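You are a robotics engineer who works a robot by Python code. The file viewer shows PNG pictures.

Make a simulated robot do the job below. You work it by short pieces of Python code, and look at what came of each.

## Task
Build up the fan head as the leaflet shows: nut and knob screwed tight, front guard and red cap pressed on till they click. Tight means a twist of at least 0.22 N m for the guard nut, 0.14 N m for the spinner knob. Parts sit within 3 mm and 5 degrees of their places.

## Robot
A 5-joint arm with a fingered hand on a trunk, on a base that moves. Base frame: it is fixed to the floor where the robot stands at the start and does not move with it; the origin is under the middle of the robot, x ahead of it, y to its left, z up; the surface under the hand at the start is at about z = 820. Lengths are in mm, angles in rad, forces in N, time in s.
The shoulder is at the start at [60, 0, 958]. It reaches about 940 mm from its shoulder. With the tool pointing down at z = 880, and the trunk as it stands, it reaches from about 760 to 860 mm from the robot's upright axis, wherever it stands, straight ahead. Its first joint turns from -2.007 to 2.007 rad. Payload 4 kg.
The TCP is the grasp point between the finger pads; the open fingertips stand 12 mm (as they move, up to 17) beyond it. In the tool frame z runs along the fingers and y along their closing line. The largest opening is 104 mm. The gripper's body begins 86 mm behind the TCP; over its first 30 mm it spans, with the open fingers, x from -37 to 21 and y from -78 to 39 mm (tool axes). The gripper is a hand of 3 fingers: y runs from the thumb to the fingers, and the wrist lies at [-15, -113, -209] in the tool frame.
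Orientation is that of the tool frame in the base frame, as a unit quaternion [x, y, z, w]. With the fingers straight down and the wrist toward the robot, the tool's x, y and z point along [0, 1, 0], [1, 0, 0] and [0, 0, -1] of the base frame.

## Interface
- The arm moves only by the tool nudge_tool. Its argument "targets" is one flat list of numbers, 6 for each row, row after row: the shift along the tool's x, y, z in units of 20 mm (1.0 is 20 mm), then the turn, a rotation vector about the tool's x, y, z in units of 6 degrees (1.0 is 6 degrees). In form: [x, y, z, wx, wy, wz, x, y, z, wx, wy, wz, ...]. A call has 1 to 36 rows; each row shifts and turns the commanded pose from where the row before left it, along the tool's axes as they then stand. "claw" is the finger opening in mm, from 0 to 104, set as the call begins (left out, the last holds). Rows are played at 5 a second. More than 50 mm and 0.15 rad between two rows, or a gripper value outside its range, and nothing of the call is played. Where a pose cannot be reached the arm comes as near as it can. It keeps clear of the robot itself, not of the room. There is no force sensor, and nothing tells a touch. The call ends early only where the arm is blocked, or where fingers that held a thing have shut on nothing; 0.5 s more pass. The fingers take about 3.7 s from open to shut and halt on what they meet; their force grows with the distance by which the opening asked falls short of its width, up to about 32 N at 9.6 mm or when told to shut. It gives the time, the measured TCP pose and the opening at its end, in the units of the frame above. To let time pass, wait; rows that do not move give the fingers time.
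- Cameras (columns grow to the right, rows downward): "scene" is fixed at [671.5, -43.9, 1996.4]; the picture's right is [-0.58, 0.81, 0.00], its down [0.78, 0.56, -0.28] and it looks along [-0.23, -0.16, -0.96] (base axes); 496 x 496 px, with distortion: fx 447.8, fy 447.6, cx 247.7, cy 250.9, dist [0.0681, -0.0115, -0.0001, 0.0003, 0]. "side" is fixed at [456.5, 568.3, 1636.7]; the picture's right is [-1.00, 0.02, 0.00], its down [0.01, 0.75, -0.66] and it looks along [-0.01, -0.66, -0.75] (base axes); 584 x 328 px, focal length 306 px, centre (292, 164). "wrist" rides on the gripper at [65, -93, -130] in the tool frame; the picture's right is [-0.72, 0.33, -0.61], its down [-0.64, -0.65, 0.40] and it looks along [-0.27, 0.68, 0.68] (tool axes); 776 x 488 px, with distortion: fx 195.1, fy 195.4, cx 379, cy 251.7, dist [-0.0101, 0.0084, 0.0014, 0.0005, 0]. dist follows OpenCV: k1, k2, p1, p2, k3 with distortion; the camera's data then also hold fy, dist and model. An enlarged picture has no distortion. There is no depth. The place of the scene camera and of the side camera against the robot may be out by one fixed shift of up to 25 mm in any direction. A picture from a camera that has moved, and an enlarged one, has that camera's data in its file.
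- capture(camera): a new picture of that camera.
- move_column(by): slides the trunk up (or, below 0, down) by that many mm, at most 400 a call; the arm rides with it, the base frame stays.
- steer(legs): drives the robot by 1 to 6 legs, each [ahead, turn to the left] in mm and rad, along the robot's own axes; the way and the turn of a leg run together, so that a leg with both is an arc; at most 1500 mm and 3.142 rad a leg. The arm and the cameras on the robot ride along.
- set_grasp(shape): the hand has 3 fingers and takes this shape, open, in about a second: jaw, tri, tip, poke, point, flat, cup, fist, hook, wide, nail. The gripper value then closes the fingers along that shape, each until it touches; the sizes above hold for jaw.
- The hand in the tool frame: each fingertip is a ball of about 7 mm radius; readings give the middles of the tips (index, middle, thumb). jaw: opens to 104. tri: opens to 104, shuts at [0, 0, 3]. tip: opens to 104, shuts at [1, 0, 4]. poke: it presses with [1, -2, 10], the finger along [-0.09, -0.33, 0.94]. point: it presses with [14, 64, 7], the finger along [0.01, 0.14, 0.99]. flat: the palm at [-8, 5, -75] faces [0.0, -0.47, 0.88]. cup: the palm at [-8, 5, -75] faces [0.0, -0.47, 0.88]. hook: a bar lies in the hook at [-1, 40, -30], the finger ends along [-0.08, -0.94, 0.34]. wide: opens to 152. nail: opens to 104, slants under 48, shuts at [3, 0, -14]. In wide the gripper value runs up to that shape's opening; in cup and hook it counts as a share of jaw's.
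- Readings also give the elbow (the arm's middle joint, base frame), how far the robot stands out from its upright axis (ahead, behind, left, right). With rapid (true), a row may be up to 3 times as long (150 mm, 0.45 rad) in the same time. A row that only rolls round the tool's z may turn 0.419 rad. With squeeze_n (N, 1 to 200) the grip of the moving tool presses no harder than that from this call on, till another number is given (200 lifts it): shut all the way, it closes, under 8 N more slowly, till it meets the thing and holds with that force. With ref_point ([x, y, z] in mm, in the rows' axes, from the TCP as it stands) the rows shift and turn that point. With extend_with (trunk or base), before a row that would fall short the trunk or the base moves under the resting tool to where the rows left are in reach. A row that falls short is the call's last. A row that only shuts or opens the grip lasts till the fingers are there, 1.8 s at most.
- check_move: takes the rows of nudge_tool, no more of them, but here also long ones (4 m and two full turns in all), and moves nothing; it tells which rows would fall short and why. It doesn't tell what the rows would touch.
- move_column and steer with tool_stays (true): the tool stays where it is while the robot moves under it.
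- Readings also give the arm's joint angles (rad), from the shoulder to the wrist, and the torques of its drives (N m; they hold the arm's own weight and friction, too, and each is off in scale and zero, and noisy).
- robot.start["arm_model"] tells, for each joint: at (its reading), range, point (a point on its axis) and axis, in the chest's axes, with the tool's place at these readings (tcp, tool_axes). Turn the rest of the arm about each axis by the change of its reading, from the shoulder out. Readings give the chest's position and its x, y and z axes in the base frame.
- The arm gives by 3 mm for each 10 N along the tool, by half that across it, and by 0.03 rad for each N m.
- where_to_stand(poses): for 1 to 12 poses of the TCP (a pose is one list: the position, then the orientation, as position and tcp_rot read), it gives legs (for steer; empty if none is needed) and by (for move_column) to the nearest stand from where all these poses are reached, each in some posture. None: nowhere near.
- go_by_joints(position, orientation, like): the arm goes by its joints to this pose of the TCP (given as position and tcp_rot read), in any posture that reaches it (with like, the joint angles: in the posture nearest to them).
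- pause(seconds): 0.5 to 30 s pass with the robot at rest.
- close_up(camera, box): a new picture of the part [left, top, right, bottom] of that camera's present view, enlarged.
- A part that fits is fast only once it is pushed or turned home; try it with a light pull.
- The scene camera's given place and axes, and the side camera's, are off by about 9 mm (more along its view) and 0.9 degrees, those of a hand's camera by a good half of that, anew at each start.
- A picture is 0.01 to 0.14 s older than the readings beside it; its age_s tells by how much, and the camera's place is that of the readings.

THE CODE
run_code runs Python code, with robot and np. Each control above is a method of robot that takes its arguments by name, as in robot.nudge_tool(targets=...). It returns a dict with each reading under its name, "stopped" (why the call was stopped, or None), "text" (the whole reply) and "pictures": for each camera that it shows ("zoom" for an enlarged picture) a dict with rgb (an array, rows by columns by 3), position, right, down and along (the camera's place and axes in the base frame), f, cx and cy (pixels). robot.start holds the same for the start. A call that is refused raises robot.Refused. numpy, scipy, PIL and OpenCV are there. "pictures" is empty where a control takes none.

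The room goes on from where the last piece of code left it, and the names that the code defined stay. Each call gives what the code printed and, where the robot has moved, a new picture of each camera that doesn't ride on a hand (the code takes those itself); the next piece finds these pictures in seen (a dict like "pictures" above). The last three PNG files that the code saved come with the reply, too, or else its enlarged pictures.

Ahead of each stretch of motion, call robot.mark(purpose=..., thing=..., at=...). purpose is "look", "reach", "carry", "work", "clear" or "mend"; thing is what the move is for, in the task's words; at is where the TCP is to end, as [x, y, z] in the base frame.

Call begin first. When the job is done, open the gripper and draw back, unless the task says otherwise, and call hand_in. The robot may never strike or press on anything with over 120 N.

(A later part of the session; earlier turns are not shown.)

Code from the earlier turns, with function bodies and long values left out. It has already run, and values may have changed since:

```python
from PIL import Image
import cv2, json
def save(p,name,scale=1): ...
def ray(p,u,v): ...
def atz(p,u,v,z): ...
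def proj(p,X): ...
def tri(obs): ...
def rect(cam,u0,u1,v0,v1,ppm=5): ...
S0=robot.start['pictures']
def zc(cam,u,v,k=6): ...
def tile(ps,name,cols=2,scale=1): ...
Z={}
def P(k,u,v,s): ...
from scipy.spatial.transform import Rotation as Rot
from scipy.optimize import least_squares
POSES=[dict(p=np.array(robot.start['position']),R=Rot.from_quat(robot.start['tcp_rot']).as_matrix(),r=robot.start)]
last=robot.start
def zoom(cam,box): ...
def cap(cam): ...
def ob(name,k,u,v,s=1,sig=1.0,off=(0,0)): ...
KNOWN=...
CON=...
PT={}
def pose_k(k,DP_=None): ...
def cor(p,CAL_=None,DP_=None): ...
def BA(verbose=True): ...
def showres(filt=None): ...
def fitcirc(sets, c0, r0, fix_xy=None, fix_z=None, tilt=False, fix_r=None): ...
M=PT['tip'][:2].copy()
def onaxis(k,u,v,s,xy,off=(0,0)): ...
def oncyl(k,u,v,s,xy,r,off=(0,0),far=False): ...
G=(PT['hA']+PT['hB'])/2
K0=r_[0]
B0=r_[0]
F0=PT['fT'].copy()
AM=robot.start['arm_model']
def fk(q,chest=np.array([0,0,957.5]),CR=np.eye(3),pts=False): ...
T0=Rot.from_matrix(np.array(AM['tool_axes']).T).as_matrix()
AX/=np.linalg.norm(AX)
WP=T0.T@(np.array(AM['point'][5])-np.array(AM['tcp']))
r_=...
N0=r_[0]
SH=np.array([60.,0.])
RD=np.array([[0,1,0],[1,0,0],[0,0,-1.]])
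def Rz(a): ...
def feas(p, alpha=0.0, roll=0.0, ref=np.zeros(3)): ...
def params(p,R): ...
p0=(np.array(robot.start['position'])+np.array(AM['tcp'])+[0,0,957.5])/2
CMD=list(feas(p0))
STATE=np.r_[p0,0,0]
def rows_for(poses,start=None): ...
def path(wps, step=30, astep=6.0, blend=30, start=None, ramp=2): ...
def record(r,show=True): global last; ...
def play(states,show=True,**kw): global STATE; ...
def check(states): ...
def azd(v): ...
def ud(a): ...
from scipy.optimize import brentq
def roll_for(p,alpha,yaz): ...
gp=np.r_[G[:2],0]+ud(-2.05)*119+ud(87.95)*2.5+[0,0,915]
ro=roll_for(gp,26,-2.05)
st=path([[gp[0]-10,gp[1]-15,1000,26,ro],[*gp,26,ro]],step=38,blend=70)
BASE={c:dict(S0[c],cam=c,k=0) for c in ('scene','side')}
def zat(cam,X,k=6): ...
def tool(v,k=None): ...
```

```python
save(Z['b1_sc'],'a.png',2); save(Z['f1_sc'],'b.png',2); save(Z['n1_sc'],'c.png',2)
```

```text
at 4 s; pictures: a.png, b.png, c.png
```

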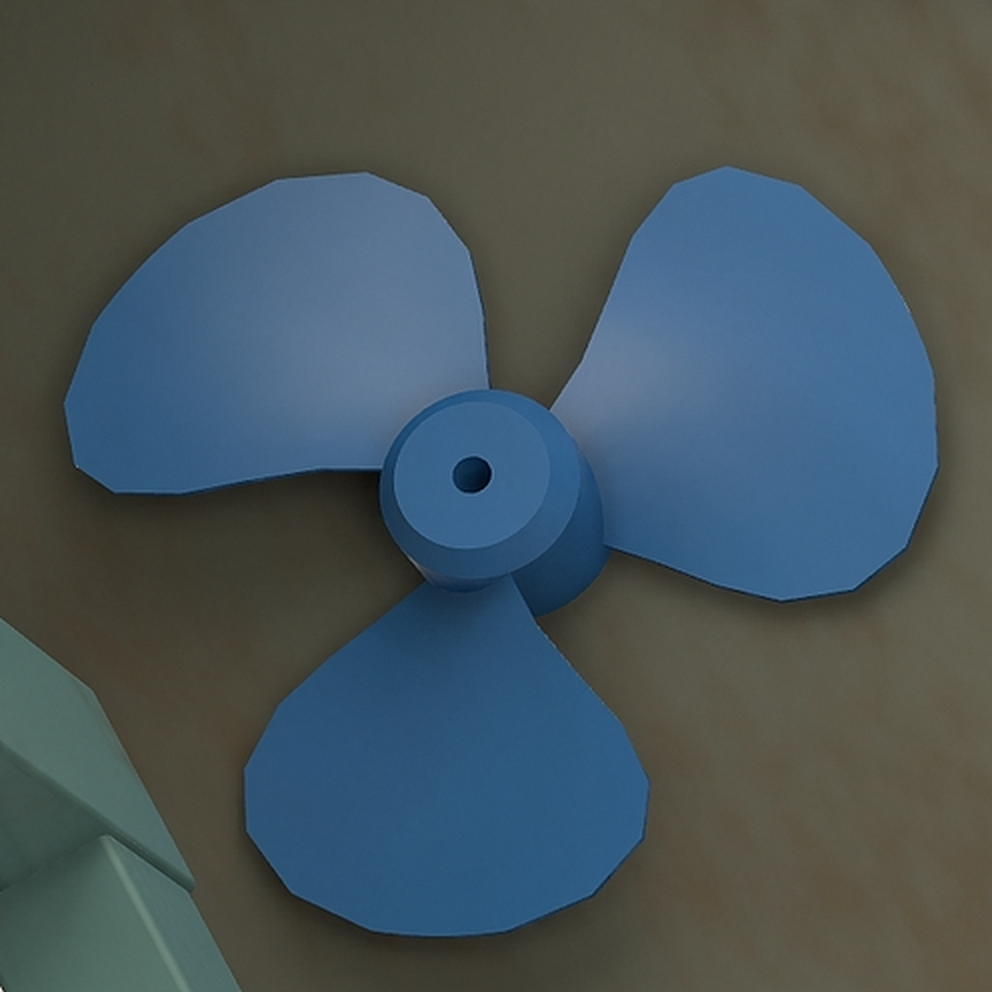

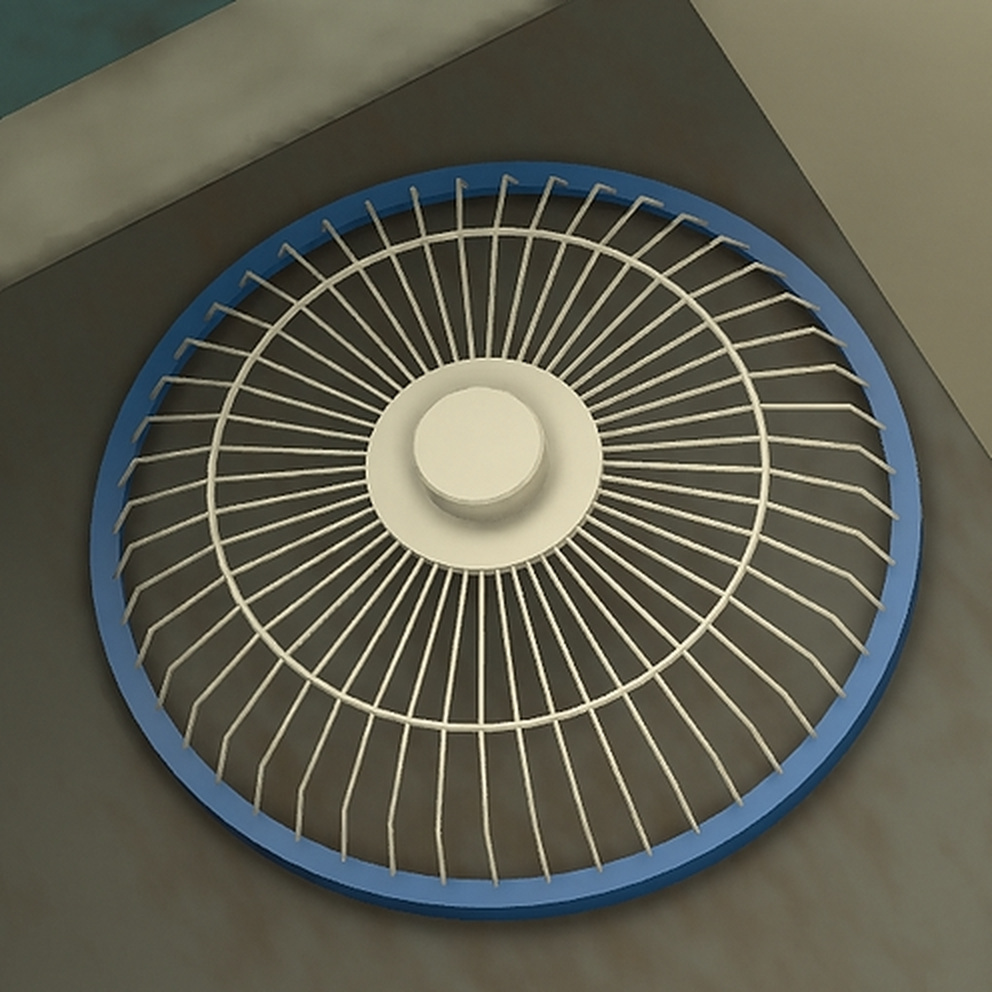

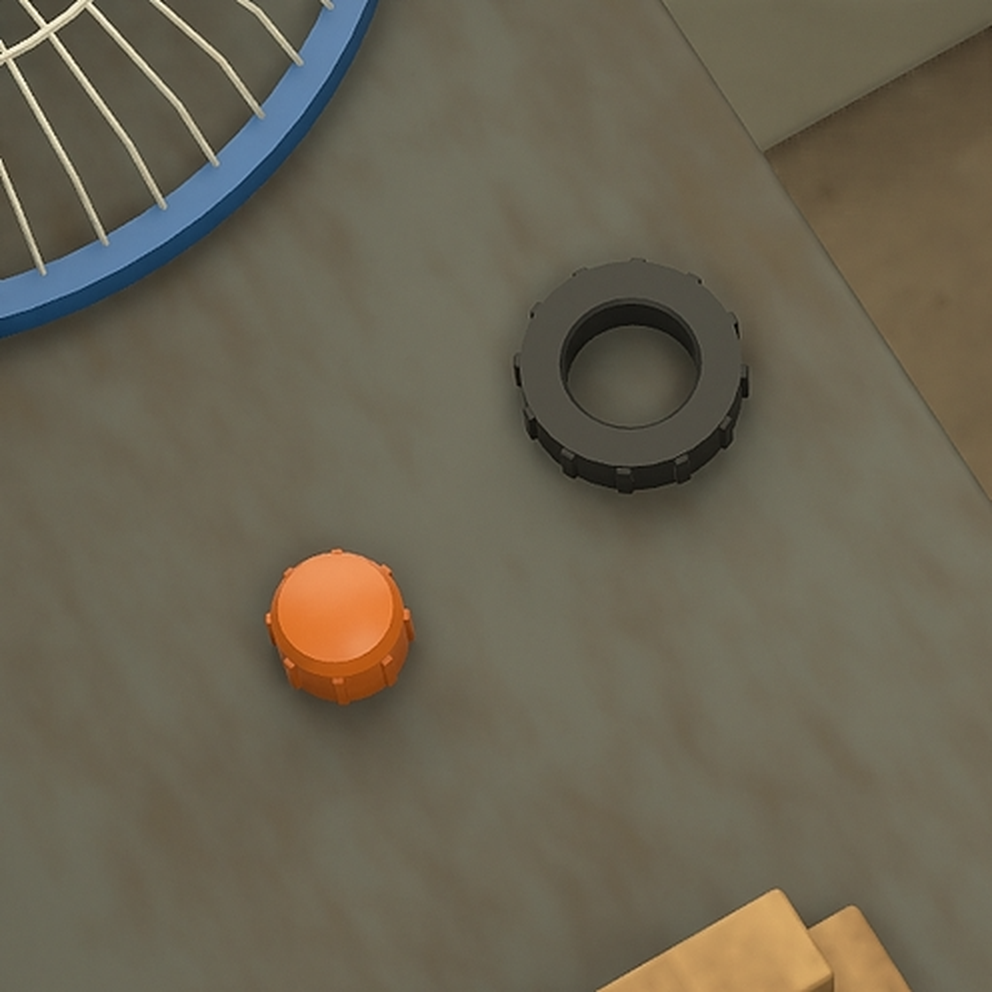

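```python
ob('hB','g1_w',166,168);ob('hA','g1_w',535,333);ob('L1','l3_w',1160,345,off=(776,0));ob('fT','f1_sc',478,443,2)
ob('bT','b1_sc',472,475,2);ob('bT','b_si',574,938,2,off=(0,656))
ob('@i1','h1_si',720,560,2.5,1.5);ob('@i1','h1_w',550,199,1.5,2.5);ob('@m1','h1_si',741,486,2.5,1.5);ob('@m1','h1_w',642,278,1.5,2.5)
ob('@t1','h1_si',933,474,2.5,2)
for n,f in zip(('@i1','@m1','@t1'),last['fingertips']): KNOWN[n]=(np.array(f),.7)
ob('@iDIP34','h1_si',624,568,2.5);ob('@iDIP34','h1_w',593,67,1.5,2);ob('@tIP34','h1_si',898,438,2.5);ob('@tIP34','h1_w',434,556,1.5,2)
ob('@tMCP34','h1_si',815,292,2.5,4);ob('@tMCP34','h1_w',752,582,1.5,10)
CON[2]=lambda X:(X['hA'][2]-2.7-820)/4.0
BA(False);BA()
```

```text
cost 17.170656403112794 n 77
scene [  6.05  11.79 -11.39 -23.57  12.3   -1.76] [3.29 2.73 1.63 2.43 3.56 2.01]
side [  2.73  13.15  -1.68  -3.76 -14.34  -1.89] [3.33 1.73 2.7  2.63 3.5  1.48]
wrist [ 5.6   1.26  0.8   9.03  2.87 -6.4 ] [0.67 0.84 1.35 3.71 2.57 1.97]
cost 17.170656403002944 n 77
scene [  6.05  11.79 -11.39 -23.57  12.3   -1.76] [3.29 2.73 1.63 2.43 3.56 2.01]
side [  2.73  13.15  -1.68  -3.76 -14.34  -1.89] [3.33 1.73 2.7  2.63 3.5  1.48]
wrist [ 5.6   1.26  0.8   9.03  2.87 -6.4 ] [0.67 0.84 1.35 3.71 2.57 1.97]
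@i0 [ 5.38 58.43  2.18] [0.72 0.81 0.74]
@i1 [ 6.32 23.72  3.6 ] [0.58 0.57 0.6 ]
@iDIP104 [ 12.91  52.81 -13.03] [0.89 1.11 1.11]
@iDIP34 [ 15.07  31.98 -10.7 ] [1.1  1.78 1.68]
@iPIP104 [ 15.1   43.98 -37.84] [0.88 1.12 1.06]
@m0 [-12.1   59.03   3.41] [0.83 0.81 0.74]
@m1 [-10.87  24.7    4.56] [0.57 0.57 0.59]
@t0 [  0.   -59.49   1.22] [1.04 0.95 0.84]
@t1 [ -0.46 -24.61   3.82] [0.65 0.65 0.63]
@tIP104 [  8.7  -52.92 -19.88] [0.89 0.98 1.17]
@tIP34 [  9.53 -35.24 -17.67] [1.08 1.21 1.64]
@tMCP34 [ -3.25 -35.5  -46.33] [5.54 5.3  6.71]
L1 [ 609.12 -243.19  831.37] [1.04 1.29 1.6 ]
L2 [ 649.21 -260.38  905.35] [0.94 1.22 1.5 ]
L3 [ 730.33 -295.01 1058.85] [0.86 1.19 1.27]
T1 [524.95 315.26 818.11] [1.25 1.24 2.9 ]
T2 [  95.73 -696.52  818.13] [2.55 3.51 2.98]
T3 [ 549.15 -888.67  818.09] [2.48 4.2  3.1 ]
W1 [ 449.76 -818.35  925.16] [2.08 4.23 3.73]
bT [ 574.66 -540.5   853.92] [1.56 2.24 2.39]
capT [ 676.06 -350.96  833.38] [1.35 1.56 2.82]
fT [ 291.14 -603.78  876.41] [1.76 2.8  2.78]
hA [581.65  72.99 823.62] [0.76 0.99 1.69]
hB [579.02 147.16 823.63] [0.78 0.91 1.69]
pinA [ 448.6  -247.04  914.81] [0.81 1.32 1.5 ]
pinB [ 477.48 -178.7   914.87] [0.73 1.22 1.5 ]
tip [ 463.06 -212.91  980.51] [0.72 1.23 1.4 ]
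{0: array([-0.03,  0.05,  0.08, -0.59,  0.17, -0.36]), 1: array([ 0.02, -0.06, -0.08,  0.87, -0.19,  0.61])}
at 4 s; pictures: none, as the robot has not moved
```

```python
G=(PT['hA']+PT['hB'])/2; hd=azd(PT['hB']-PT['hA']); M=PT['tip'][:2].copy(); pd_=azd(PT['pinB']-PT['pinA']); print(G,hd,pd_)
ga=hd-90-3.75
gp=np.r_[G[:2],0]+ud(ga)*121+ud(ga+90)*2.7+[0,0,854.5]
ro=roll_for(gp,35.5,ga);print(gp,ro)
st=path([[*gp,35.5,ro]],step=14,astep=4)
check(st)
play(st)
robot.mark(purpose='reach',thing='rear guard',at=[float(x) for x in gp])
play([STATE],claw=0,squeeze_n=30)
Z['h2_si']=zat('side',tool([0,0,-20])); Z['h2_w']=zat('wrist',tool([0,0,-5]),4); Z['g2_w']=zat('wrist',G,5)
save(Z['h2_si'],'a.png',2.5); tile([Z['h2_w'],Z['g2_w']],'b.png',2)
```

```text
[580.33 110.07 823.63] 92.02859360097293 67.09359085050622
[701.36 109.14 854.5 ] 9.720655035695092
7 rows: every row is in reach
fingertips at the last pose, as now bent (base frame): [[717.0, 114.0, 836.0], [717.0, 97.0, 836.0], [678.0, 109.0, 866.0]]
k 2 t 5.9 stopped None pos [699.4 107.8 854.9] err [-1.96 -1.34  0.4 ] rot err mrad [-0.88  2.59  2.38] w 33.8 
  tips [[5.6, 23.7, 3.3], [-10.6, 23.9, 4.2], [-0.8, -24.9, 3.8]] q [-0.136, 1.087, 0.0, 0.565, 0.0, 1.464, 0.168] tau [0.72, -23.72, 0.21, -6.65, 0.02, -0.23, 0.06] chest [-0.0, 0.2, 957.5]
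k 3 t 8.8 stopped None pos [699.2 107.2 853.1] err [-2.16 -1.94 -1.4 ] rot err mrad [-0.55 -3.24  3.71] w 0.4 
  tips [[11.3, 1.2, 3.6], [-11.9, 4.4, 3.0], [1.6, -7.9, 1.5]] q [-0.136, 1.084, 0.0, 0.572, 0.0, 1.454, 0.168] tau [0.55, -24.96, 0.01, -7.51, 0.04, 0.25, 0.02] chest [0.1, 0.2, 957.5]
at 9 s; pictures: scene, side, a.png, b.png
```

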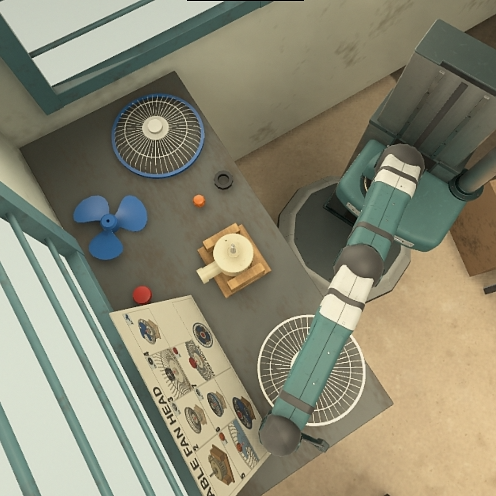

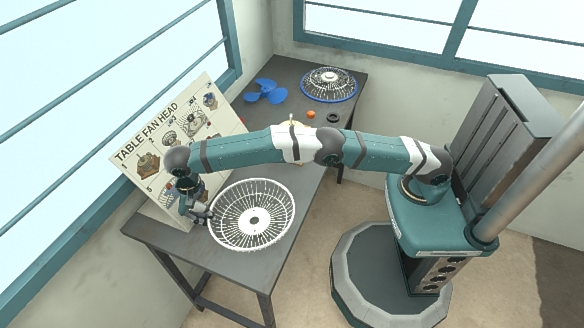

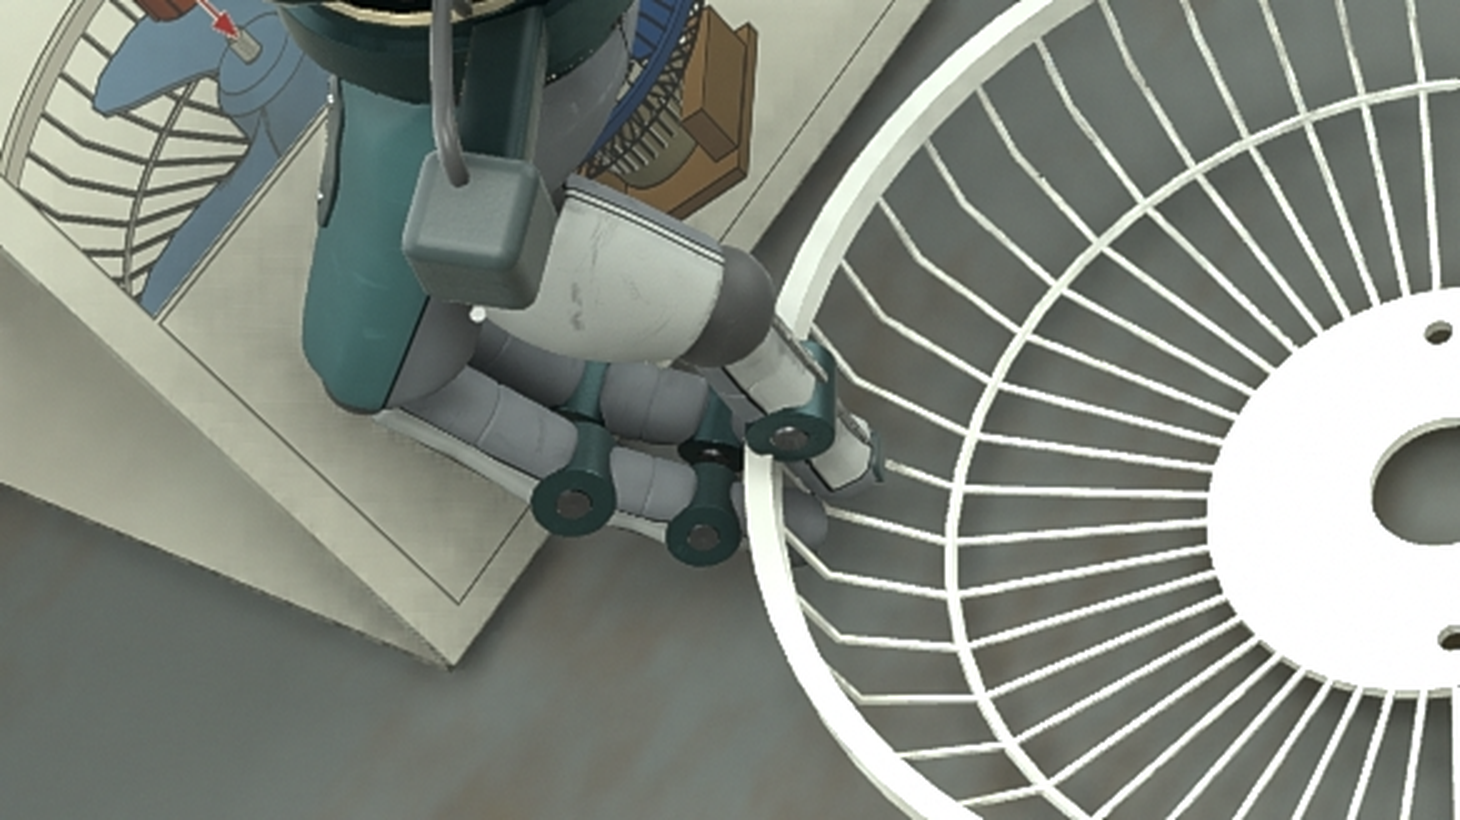

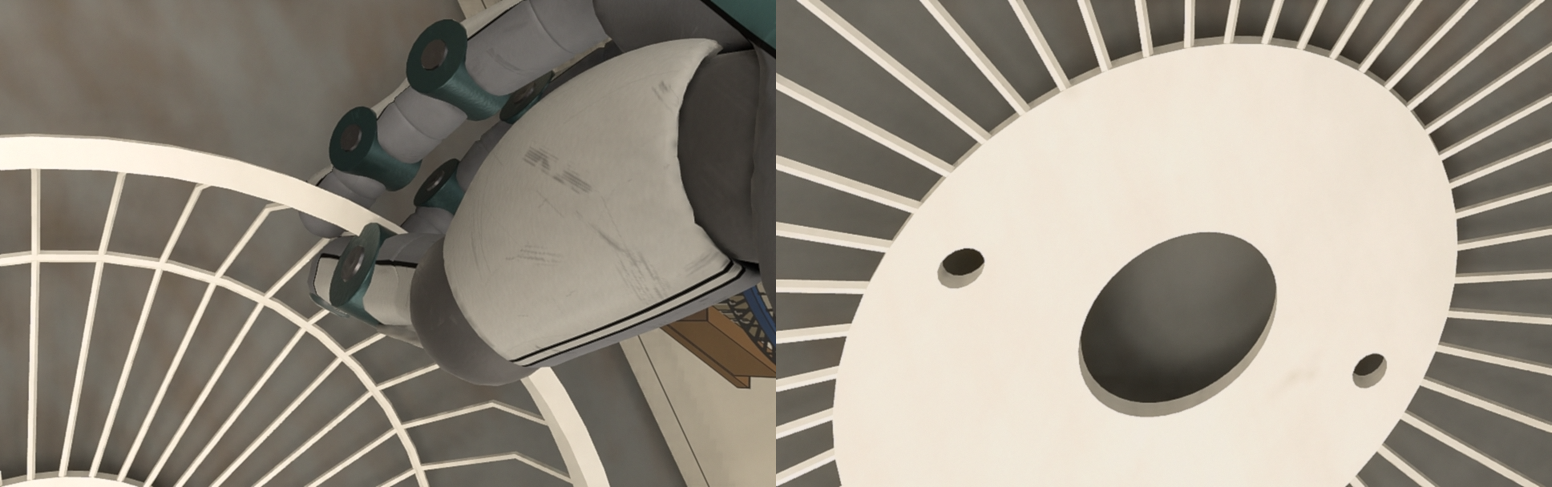

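```python
from scipy.ndimage import map_coordinates, gaussian_filter1d
def gray(p):
    if 'gray' not in p: p['gray']=p['rgb'].astype(float).mean(2)
    return p['gray']
def ridge(img,uv,nrm,hw,wid,mincon=25):
    # centre of a bright band of about wid px, searched +-hw along nrm
    L=hw+wid*1.0+3; s=np.arange(-L,L+.01,.25)
    xs=uv[0]+s*nrm[0];ys=uv[1]+s*nrm[1]
    if xs.min()<0 or ys.min()<0 or xs.max()>img.shape[1]-1 or ys.max()>img.shape[0]-1: return None
    v=map_coordinates(img,[ys,xs],order=1); g=gaussian_filter1d(v,2.4,order=1)*4
    best=None
    ups=[i for i in range(1,len(s)-1) if g[i]>mincon/3 and g[i]>=g[i-1] and g[i]>g[i+1]]
    dns=[i for i in range(1,len(s)-1) if g[i]<-mincon/3 and g[i]<=g[i-1] and g[i]<g[i+1]]
    for i in ups:
        for j in dns:
            w_=s[j]-s[i]; c=(s[i]+s[j])/2
            if wid*.7-.7<w_<wid*1.3+1.5 and w_>0 and abs(c)<=hw:
                sc=min(g[i],-g[j])*(1-.5*abs(c)/hw)
                if best is None or sc>best[0]: best=(sc,c)
    return None if best is None else best[1]
GM=dict(rr=97.8,rz=5.8,z50=-1.2,Rr=123.1,Rz=46.3)
def guard_model(m=GM):
    P_=[];T_=[];K_=[]
    for k in range(48):
        e=ud(7.5*k);e2=ud(7.5*k+3.75);t2=ud(7.5*k+93.75)
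        for f in (.3,.55,.8):
            P_.append(e*(48+(m['rr']-48)*f)+[0,0,m['z50']+(m['rz']-m['z50'])*f]);T_.append(e+[0,0,.14]);K_.append(0)
        P_.append(e2*m['rr']+[0,0,m['rz']]);T_.append(t2);K_.append(1)
        P_.append(e2*m['Rr']+[0,0,m['Rz']]);T_.append(t2);K_.append(2)
    return np.array(P_),np.array(T_),np.array(K_)
def fit_model(pics,c,R,model=guard_model,hws=(3,2,1.2,.8),free=None,MM=GM,wids=(1.5,2.0),fixR=False):
    for hw in hws:
        Pm,Tm,Km=model(MM); meas=[]
        for p in pics:
            q=cor(p); X=c+Pm@R.T; uv=proj(q,X); t=proj(q,X+Tm@R.T*.5)-uv; t/=np.linalg.norm(t,axis=1)[:,None]; n=np.c_[-t[:,1],t[:,0]]
            J=np.stack([((proj(q,X+d*.1)-uv)*n).sum(1)*10 for d in np.eye(3)],1); ppm=np.linalg.norm(J,axis=1)
            rad=Pm*[1,1,0];rad=rad/np.linalg.norm(rad,axis=1)[:,None]@R.T
            idx=[];tg=[]
            for i in range(len(X)):
                if (X[i]-q['position'])@q['along']<20: continue
                wid=ppm[i]*wids[Km[i]] if Km[i]<2 else abs(J[i]@rad[i])*6+abs(J[i]@R[:,2])*7
                o=ridge(gray(p),uv[i],n[i],hw*ppm[i],wid)
                if o is not None: idx.append(i);tg.append(uv[i]+o*n[i])
            if idx: meas.append((q,np.array(idx),np.array(tg),n[idx],ppm[idx]))
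        fr=free or []
        def f(x):
            m=dict(MM); m.update({k:MM[k]+x[6+i] for i,k in enumerate(fr)}); P2=model(m)[0] if fr else Pm
            R2=Rot.from_rotvec(x[3:6]/100).as_matrix()@R; X=c+x[:3]+P2@R2.T
            return np.concatenate([((proj(q,X[i])-tg)*n).sum(1)/pp for q,i,tg,n,pp in meas]+[x[:6]*1e-3]+([x[3:5]*100] if fixR else []))
        s=least_squares(f,np.zeros(6+len(fr)),loss='cauchy',f_scale=hw/4)
        c=c+s.x[:3];R=Rot.from_rotvec(s.x[3:6]/100).as_matrix()@R
        for i,k in enumerate(fr): MM[k]+=s.x[6+i]
    r=f(s.x)
    print('n',[len(m[1]) for m in meas],'median res mm',round(float(np.median(abs(r))),3),'c',c,'yaw',round(azd(R[:,0]),2),'tilt deg',np.degrees(R[:2,2]))
    return c,R
def overlay(p,X,col=(255,0,0),scale=2,img=None):
    im=cv2.resize(p['rgb'],None,fx=scale,fy=scale,interpolation=cv2.INTER_CUBIC) if img is None else img
    for u,v in proj(cor(p),X):
        if abs(u)<5000 and abs(v)<5000: cv2.circle(im,(int(round(((u+.5)*scale-.5)*8)),int(round(((v+.5)*scale-.5)*8))),12,col,-1,cv2.LINE_AA,3)
    return im
c_,R_=fit_model([Z['g_sc'],Z['g_si'],Z['g2_si'],Z['g3_si']],G,Rz(np.radians(hd)),free=['rr','rz','Rr','Rz']);print(GM)
dz=G[2]-c_[2]
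for k in ('rz','z50','Rz'): GM[k]-=dz
c_,R_=fit_model([Z['g_sc'],Z['g_si']],G,Rz(np.radians(hd)))
c_,R_=fit_model([Z['g1_w'],Z['h1_w']],G,Rz(np.radians(hd)))
Z['g5_sc']=zat('scene',G+[0,0,25],4);Z['g5_si']=zat('side',G+[0,0,35],4);Z['g5_w']=zat('wrist',G+[30,0,20],2)
def T_(k,u,v,s=1,off=(0,0)): return (cor(Z[k]),(u-off[0]+.5)/s-.5,(v-off[1]+.5)/s-.5)
a_=tri([T_('h2_si',1438,332,2.5),T_('g2_w',1369,371,off=(776,0))]);b_=tri([T_('h2_si',1452,638,2.5),T_('g2_w',961,268,off=(776,0))]);print(a_,b_)
tile([Z['g5_sc'],Z['g5_si'],Z['g5_w']],'a.png',2,1.3)
```

```text
n [240, 236, 121, 129] median res mm 0.079 c [580.44 110.06 824.21] yaw 91.97 tilt deg [-0.01 -0.06]
{'rr': np.float64(98.05515319237527), 'rz': np.float64(5.698973940760297), 'z50': -1.2, 'Rr': np.float64(123.79808429352522), 'Rz': np.float64(46.25791200653988)}
n [240, 236] median res mm 0.084 c [580.45 110.04 823.79] yaw 91.98 tilt deg [-0.02 -0.1 ]
n [26, 29] median res mm 0.016 c [580.38 110.2  823.54] yaw 91.94 tilt deg [ 0.23 -0.04]
(array([580.92,  65.13, 829.73]), [0.2, 0.2]) (array([572.01, 138.66, 835.51]), [0.3, 0.3])
at 9 s; pictures: none, as the robot has not moved
```

```python
def frame(a,b,third):
    x=(b-a)/np.linalg.norm(b-a); z=third-x*(third@x); z/=np.linalg.norm(z); return np.c_[x,np.cross(z,x),z]
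c_=(a_[0]+b_[0])/2; R_=frame(a_[0],b_[0],np.array([.12,0,1]))
gc,gR=fit_model([Z['g5_sc'],Z['g5_si'],Z['g5_w']],c_,R_,hws=(4,3,2,1.2,.8))
X=gc+guard_model()[0]@gR.T
tile([overlay(Z[k],X,scale=1.3) for k in ('g5_sc','g5_si','g5_w')],'o1.png',2)
for f in last['fingertips']:
    v=gR.T@(tool(f)-gc); print('tip r',np.hypot(*v[:2]).round(1),'az/7.5',(azd(v)/7.5).round(2),'z',v[2].round(1))
print('roll axis in guard frame',gR.T@pose_k(len(POSES)-1)[1]@AX)
```

```text
n [154, 222, 165] median res mm 0.111 c [576.51 102.03 832.64] yaw 96.99 tilt deg [ 4.71 -3.99]
tip r 121.5 az/7.5 -11.82 z 25.7
tip r 122.6 az/7.5 -13.29 z 26.0
tip r 113.5 az/7.5 -12.35 z 32.7
roll axis in guard frame [-0.08 -0.1  -0.99]
at 9 s; pictures: none, as the robot has not moved
```

```python
import os
print(os.getcwd(),[(f,os.path.getsize(f)) for f in os.listdir('.') if f.endswith('png')][:20])
tile([overlay(Z[k],X,scale=1.5) for k in ('g5_sc','g5_si')],'a.png',2)
save(Z['g5_w'],'b.png',1.5)
```

```text
/workdir/runs/start0 [('a.png', 1794854), ('c.png', 630499), ('o1.png', 1821814), ('b.png', 873169)]
at 9 s; pictures: a.png, b.png
```

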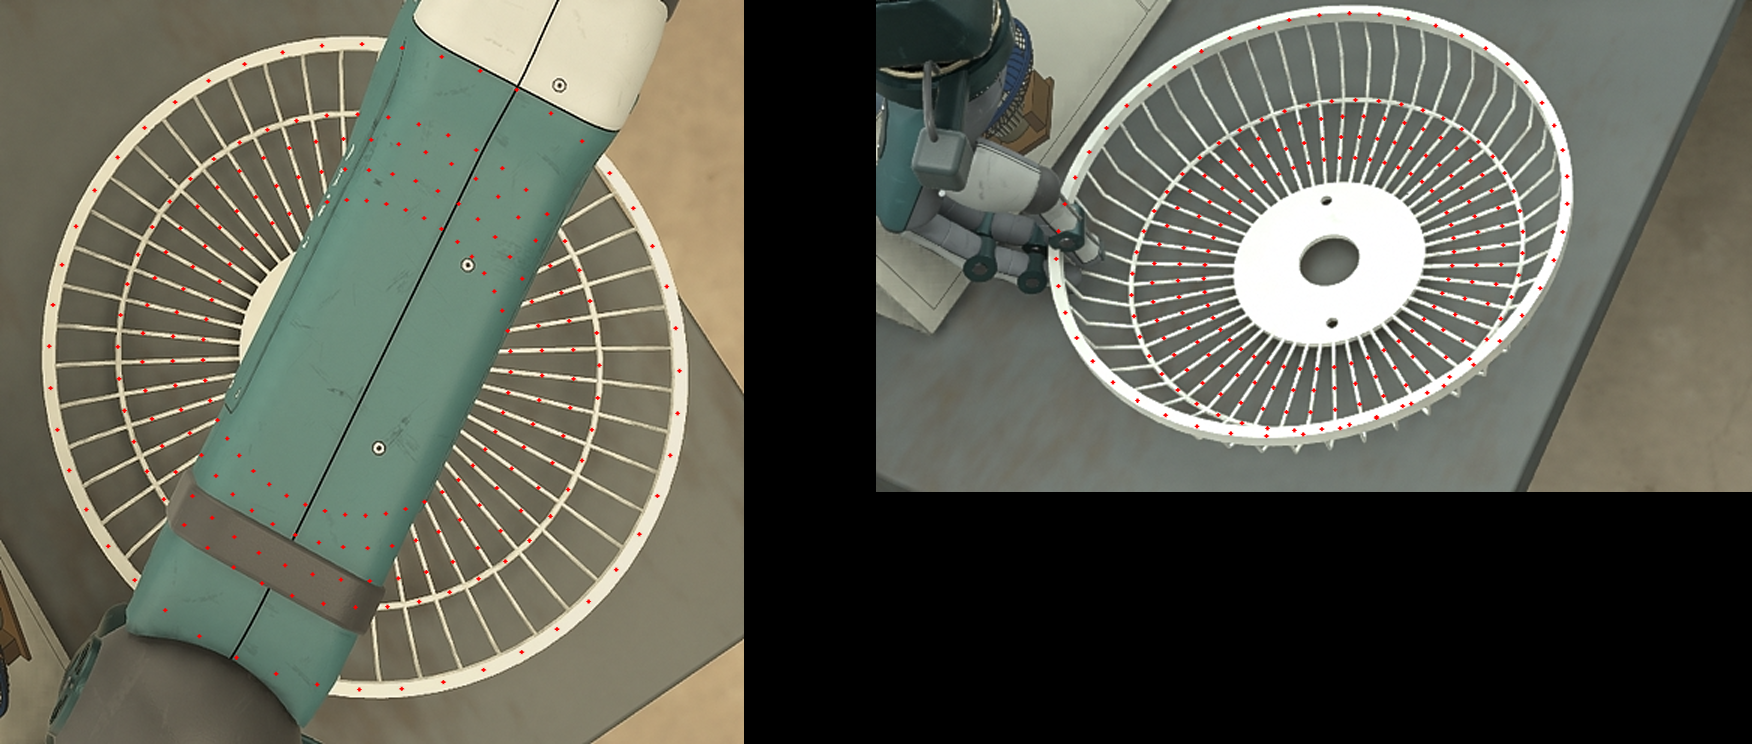

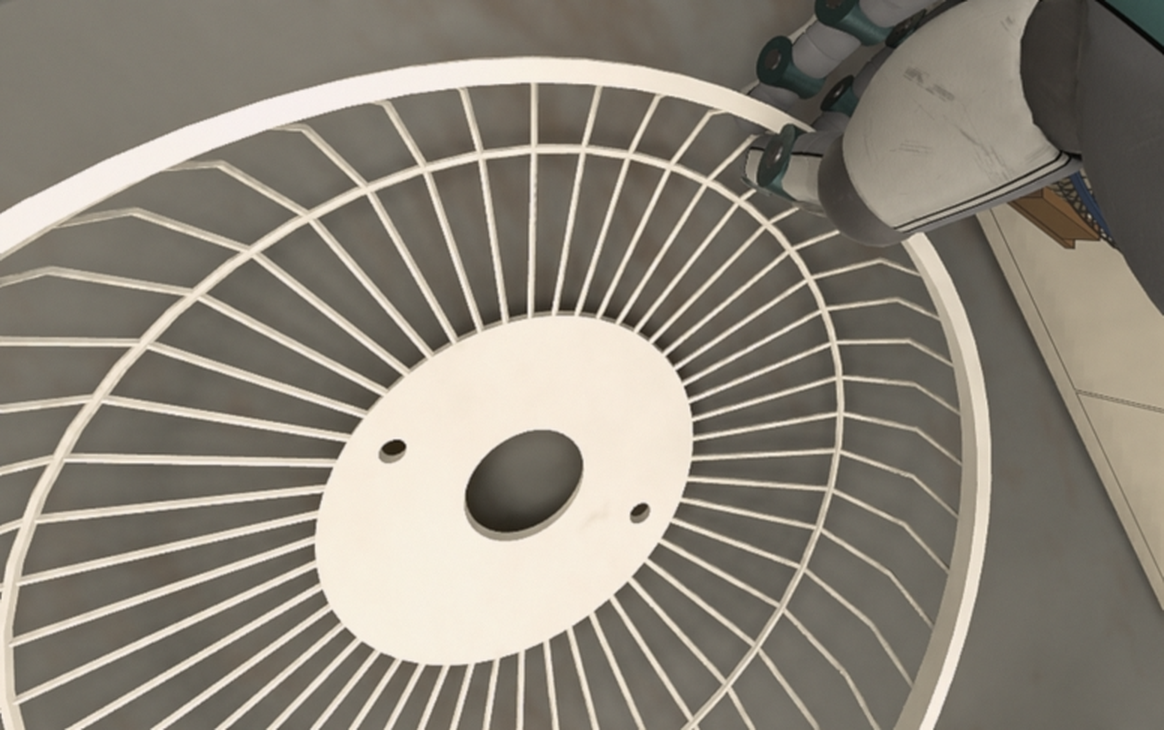

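```python
def inhand(c,R,use_cmd=False):
    t,S=(CMD if use_cmd else pose_k(len(POSES)-1)); return S.T@(c-t),S.T@R
def solve_place(hc,hR,target,yaw=None,x0=None):
    def f(x):
        p,R=feas(target,x[0],x[1],ref=hc); O=R@hR
        r=list(np.degrees(O[:2,2]))
        if yaw is not None: r.append(10*((azd(O[:,0])-yaw+180)%360-180))
        return r
    s=least_squares(f,STATE[3:] if x0 is None else x0); p,R=feas(target,*s.x,ref=hc)
    return np.r_[p,s.x],np.array(f(s.x))
hc,hR=inhand(gc,gR)
s1,e=solve_place(hc,hR,[*M,1003],pd_);print(s1,e)
s0=STATE.copy()
w1=s0+[-10,-5,45,0,0]; w2=s0+(s1-s0)*.5; w2[2]=s1[2]+3; w2[0]-=8
st=path([w1,w2,s1],step=26,blend=60,ramp=3); check(st)
robot.mark(purpose='carry',thing='rear guard',at=[float(s1[0]),float(s1[1]),float(s1[2]-88)])
play(st)
def look_guard(c,R,hws=(4,3,2,1.2,.8)):
    Z['a']=zat('scene',c+[0,0,25],3.5);Z['b']=zat('side',c+[0,0,30],4);Z['c']=zat('wrist',c+(tool([0,0,0])-c)*.2,2)
    c,R=fit_model([Z['a'],Z['b'],Z['c']],c,R,hws=hws)
    X=c+guard_model()[0]@R.T
    tile([overlay(Z[k],X,scale=1.5) for k in 'ab'],'a.png',2); save(Z['c'],'b.png',1.5)
    return c,R
t,S=pose_k(len(POSES)-1)
gc,gR=look_guard(t+S@hc,S@hR); print('expected',t+S@hc)
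```

```text
[ 569.9  -269.15 1033.35   30.67    2.44] [-1.9  -3.4   0.03]
22 rows: every row is in reach
fingertips at the last pose, as now bent (base frame): [[576.0, -260.0, 1030.0], [566.0, -282.0, 1028.0], [563.0, -265.0, 1036.0]]
k 4 t 13.7 stopped None pos [ 568.6 -270.9 1034.4] err [-1.3  -1.75  1.05] rot err mrad [0.79 3.1  4.26] w 0.8 
  tips [[7.2, 3.9, 2.8], [-11.9, 4.2, 3.3], [-0.8, -6.2, 2.3]] q [0.517, 0.649, 0.0, 0.838, 0.0, 1.546, 0.035] tau [0.93, -20.49, 0.12, -7.26, 0.03, 0.19, 0.01] chest [-0.0, 0.1, 957.5]
n [62, 78, 68] median res mm 0.295 c [ 461.54 -215.33 1002.14] yaw 65.28 tilt deg [-0.29 -2.53]
expected [ 461.42 -215.09 1004.43]
at 14 s; pictures: scene, side, a.png, b.png
```

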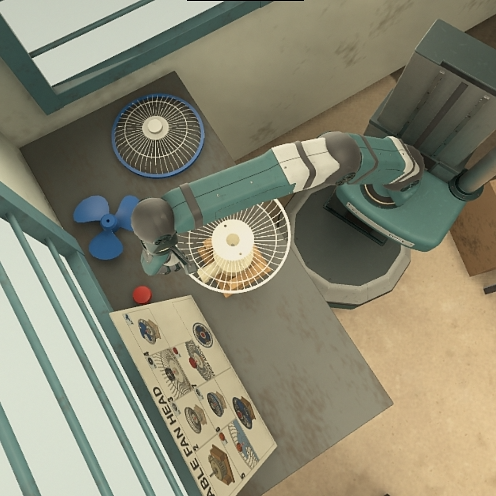

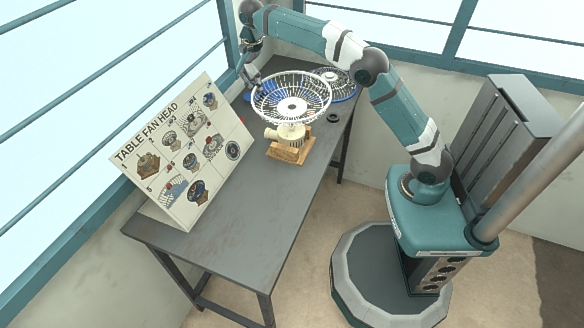

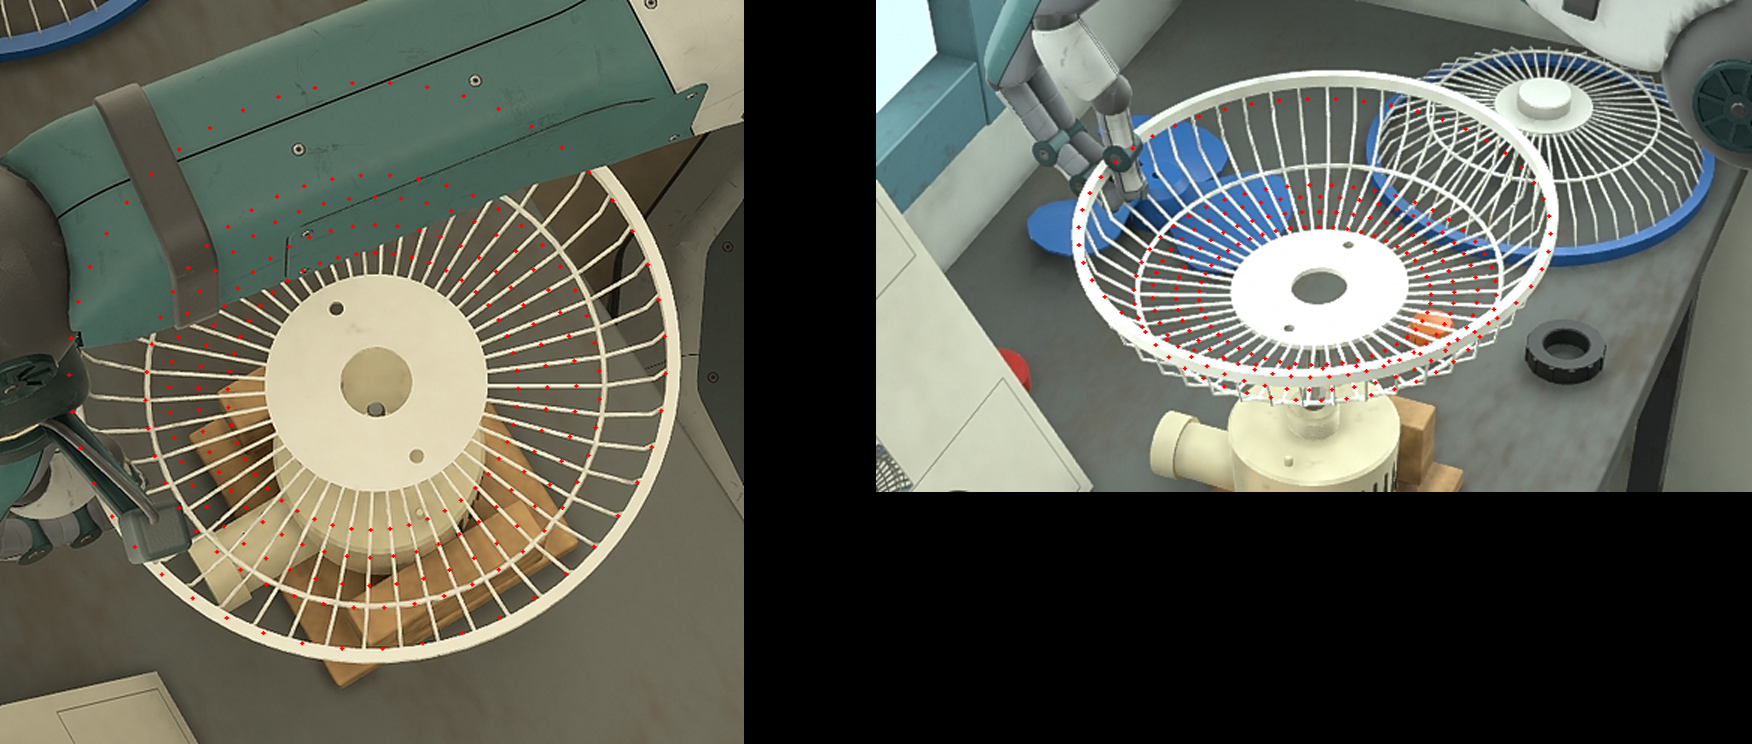

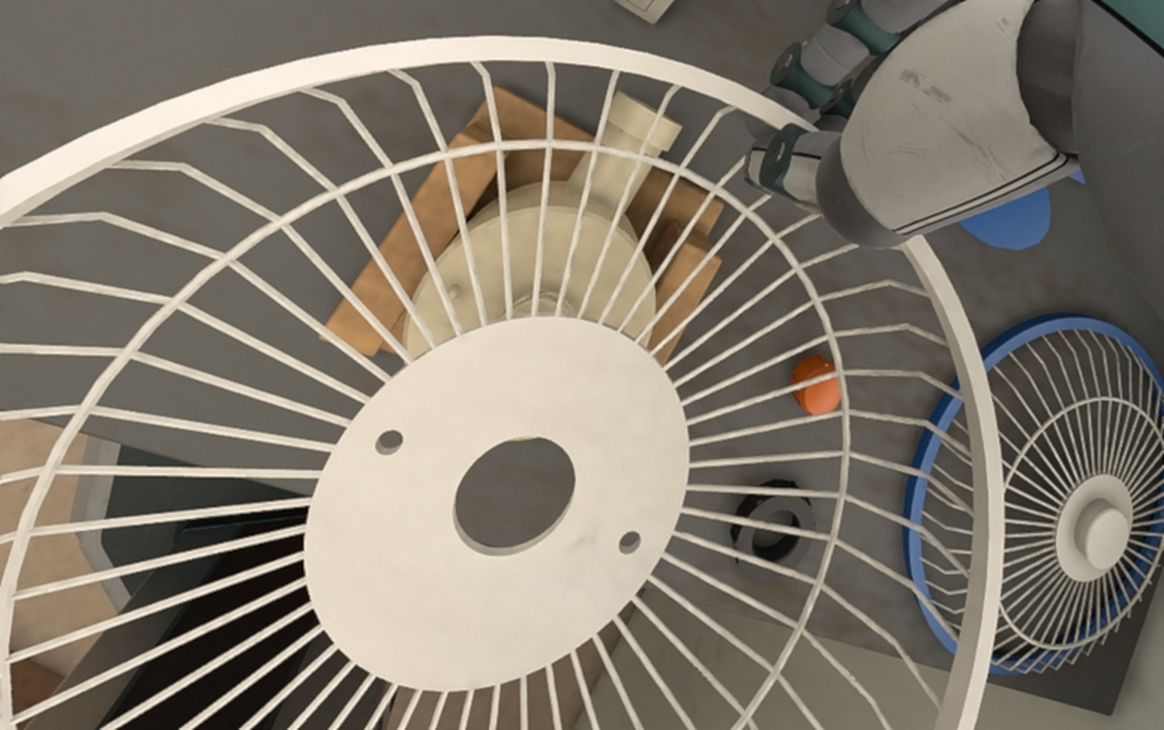

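```python
a_=tri([T_('a',336,308,1.5),T_('b',1348,245,1.5,(876,0)),T_('c',629,542,1.5)]);b_=tri([T_('a',416,456,1.5),T_('b',1289,328,1.5,(876,0)),T_('c',388.5,442,1.5)]);print(a_,b_)
gc,gR=fit_model([Z['a'],Z['b'],Z['c']],(a_[0]+b_[0])/2,frame(a_[0],b_[0],np.array([.02,0,1])),hws=(5,4,3,2,1.2,.8))
X=gc+guard_model()[0]@gR.T
tile([overlay(Z[k],X,scale=1.5) for k in 'ab'],'a.png',2)
for f in last['fingertips']:
    v=gR.T@(tool(f)-gc); print('tip r',np.hypot(*v[:2]).round(1),'az/7.5',(azd(v)/7.5).round(2),'z',v[2].round(1))
def marks(cam,names,tag):
    out=[]
    for n in names:
        Y=tool(PT[n]) if n[0]=='@' else PT[n]
        z=zat(cam,Y); Z[tag+n]=z; u,v=proj(cor(z),Y)[0]; u0,v0=int(round(u))-40,int(round(v))-40; z['crop']=(u0,v0)
        im=cv2.copyMakeBorder(z['rgb'],500,500,500,500,cv2.BORDER_CONSTANT)[v0+500:v0+580,u0+500:u0+580]
        out.append(cv2.resize(im,None,fx=5,fy=5,interpolation=cv2.INTER_CUBIC))
    return np.hstack(out)
def obm(tag,names,uvs,sig=1.):
    for i,(n,uv) in enumerate(zip(names,uvs)):
        if uv is None: continue
        z=Z[tag+n]; ob(n,z,uv[0]-400*i+5*z['crop'][0],uv[1]+5*z['crop'][1],5,sig)
Image.fromarray(marks('wrist',['pinB','L1','fT','T2'],'k4')).save('b.png')
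```

```text
(array([ 443.07, -247.76, 1009.71]), [0.9, 0.7, 1.5]) (array([ 476.01, -181.05, 1006.85]), [1.0, 0.8, 1.6])
n [169, 206, 39] median res mm 0.08 c [ 459.18 -215.15 1008.38] yaw 63.85 tilt deg [2.85 1.5 ]
tip r 124.7 az/7.5 -11.74 z 26.0
tip r 123.7 az/7.5 -12.91 z 24.4
tip r 115.3 az/7.5 -12.21 z 30.9
at 14 s; pictures: a.png, b.png
```

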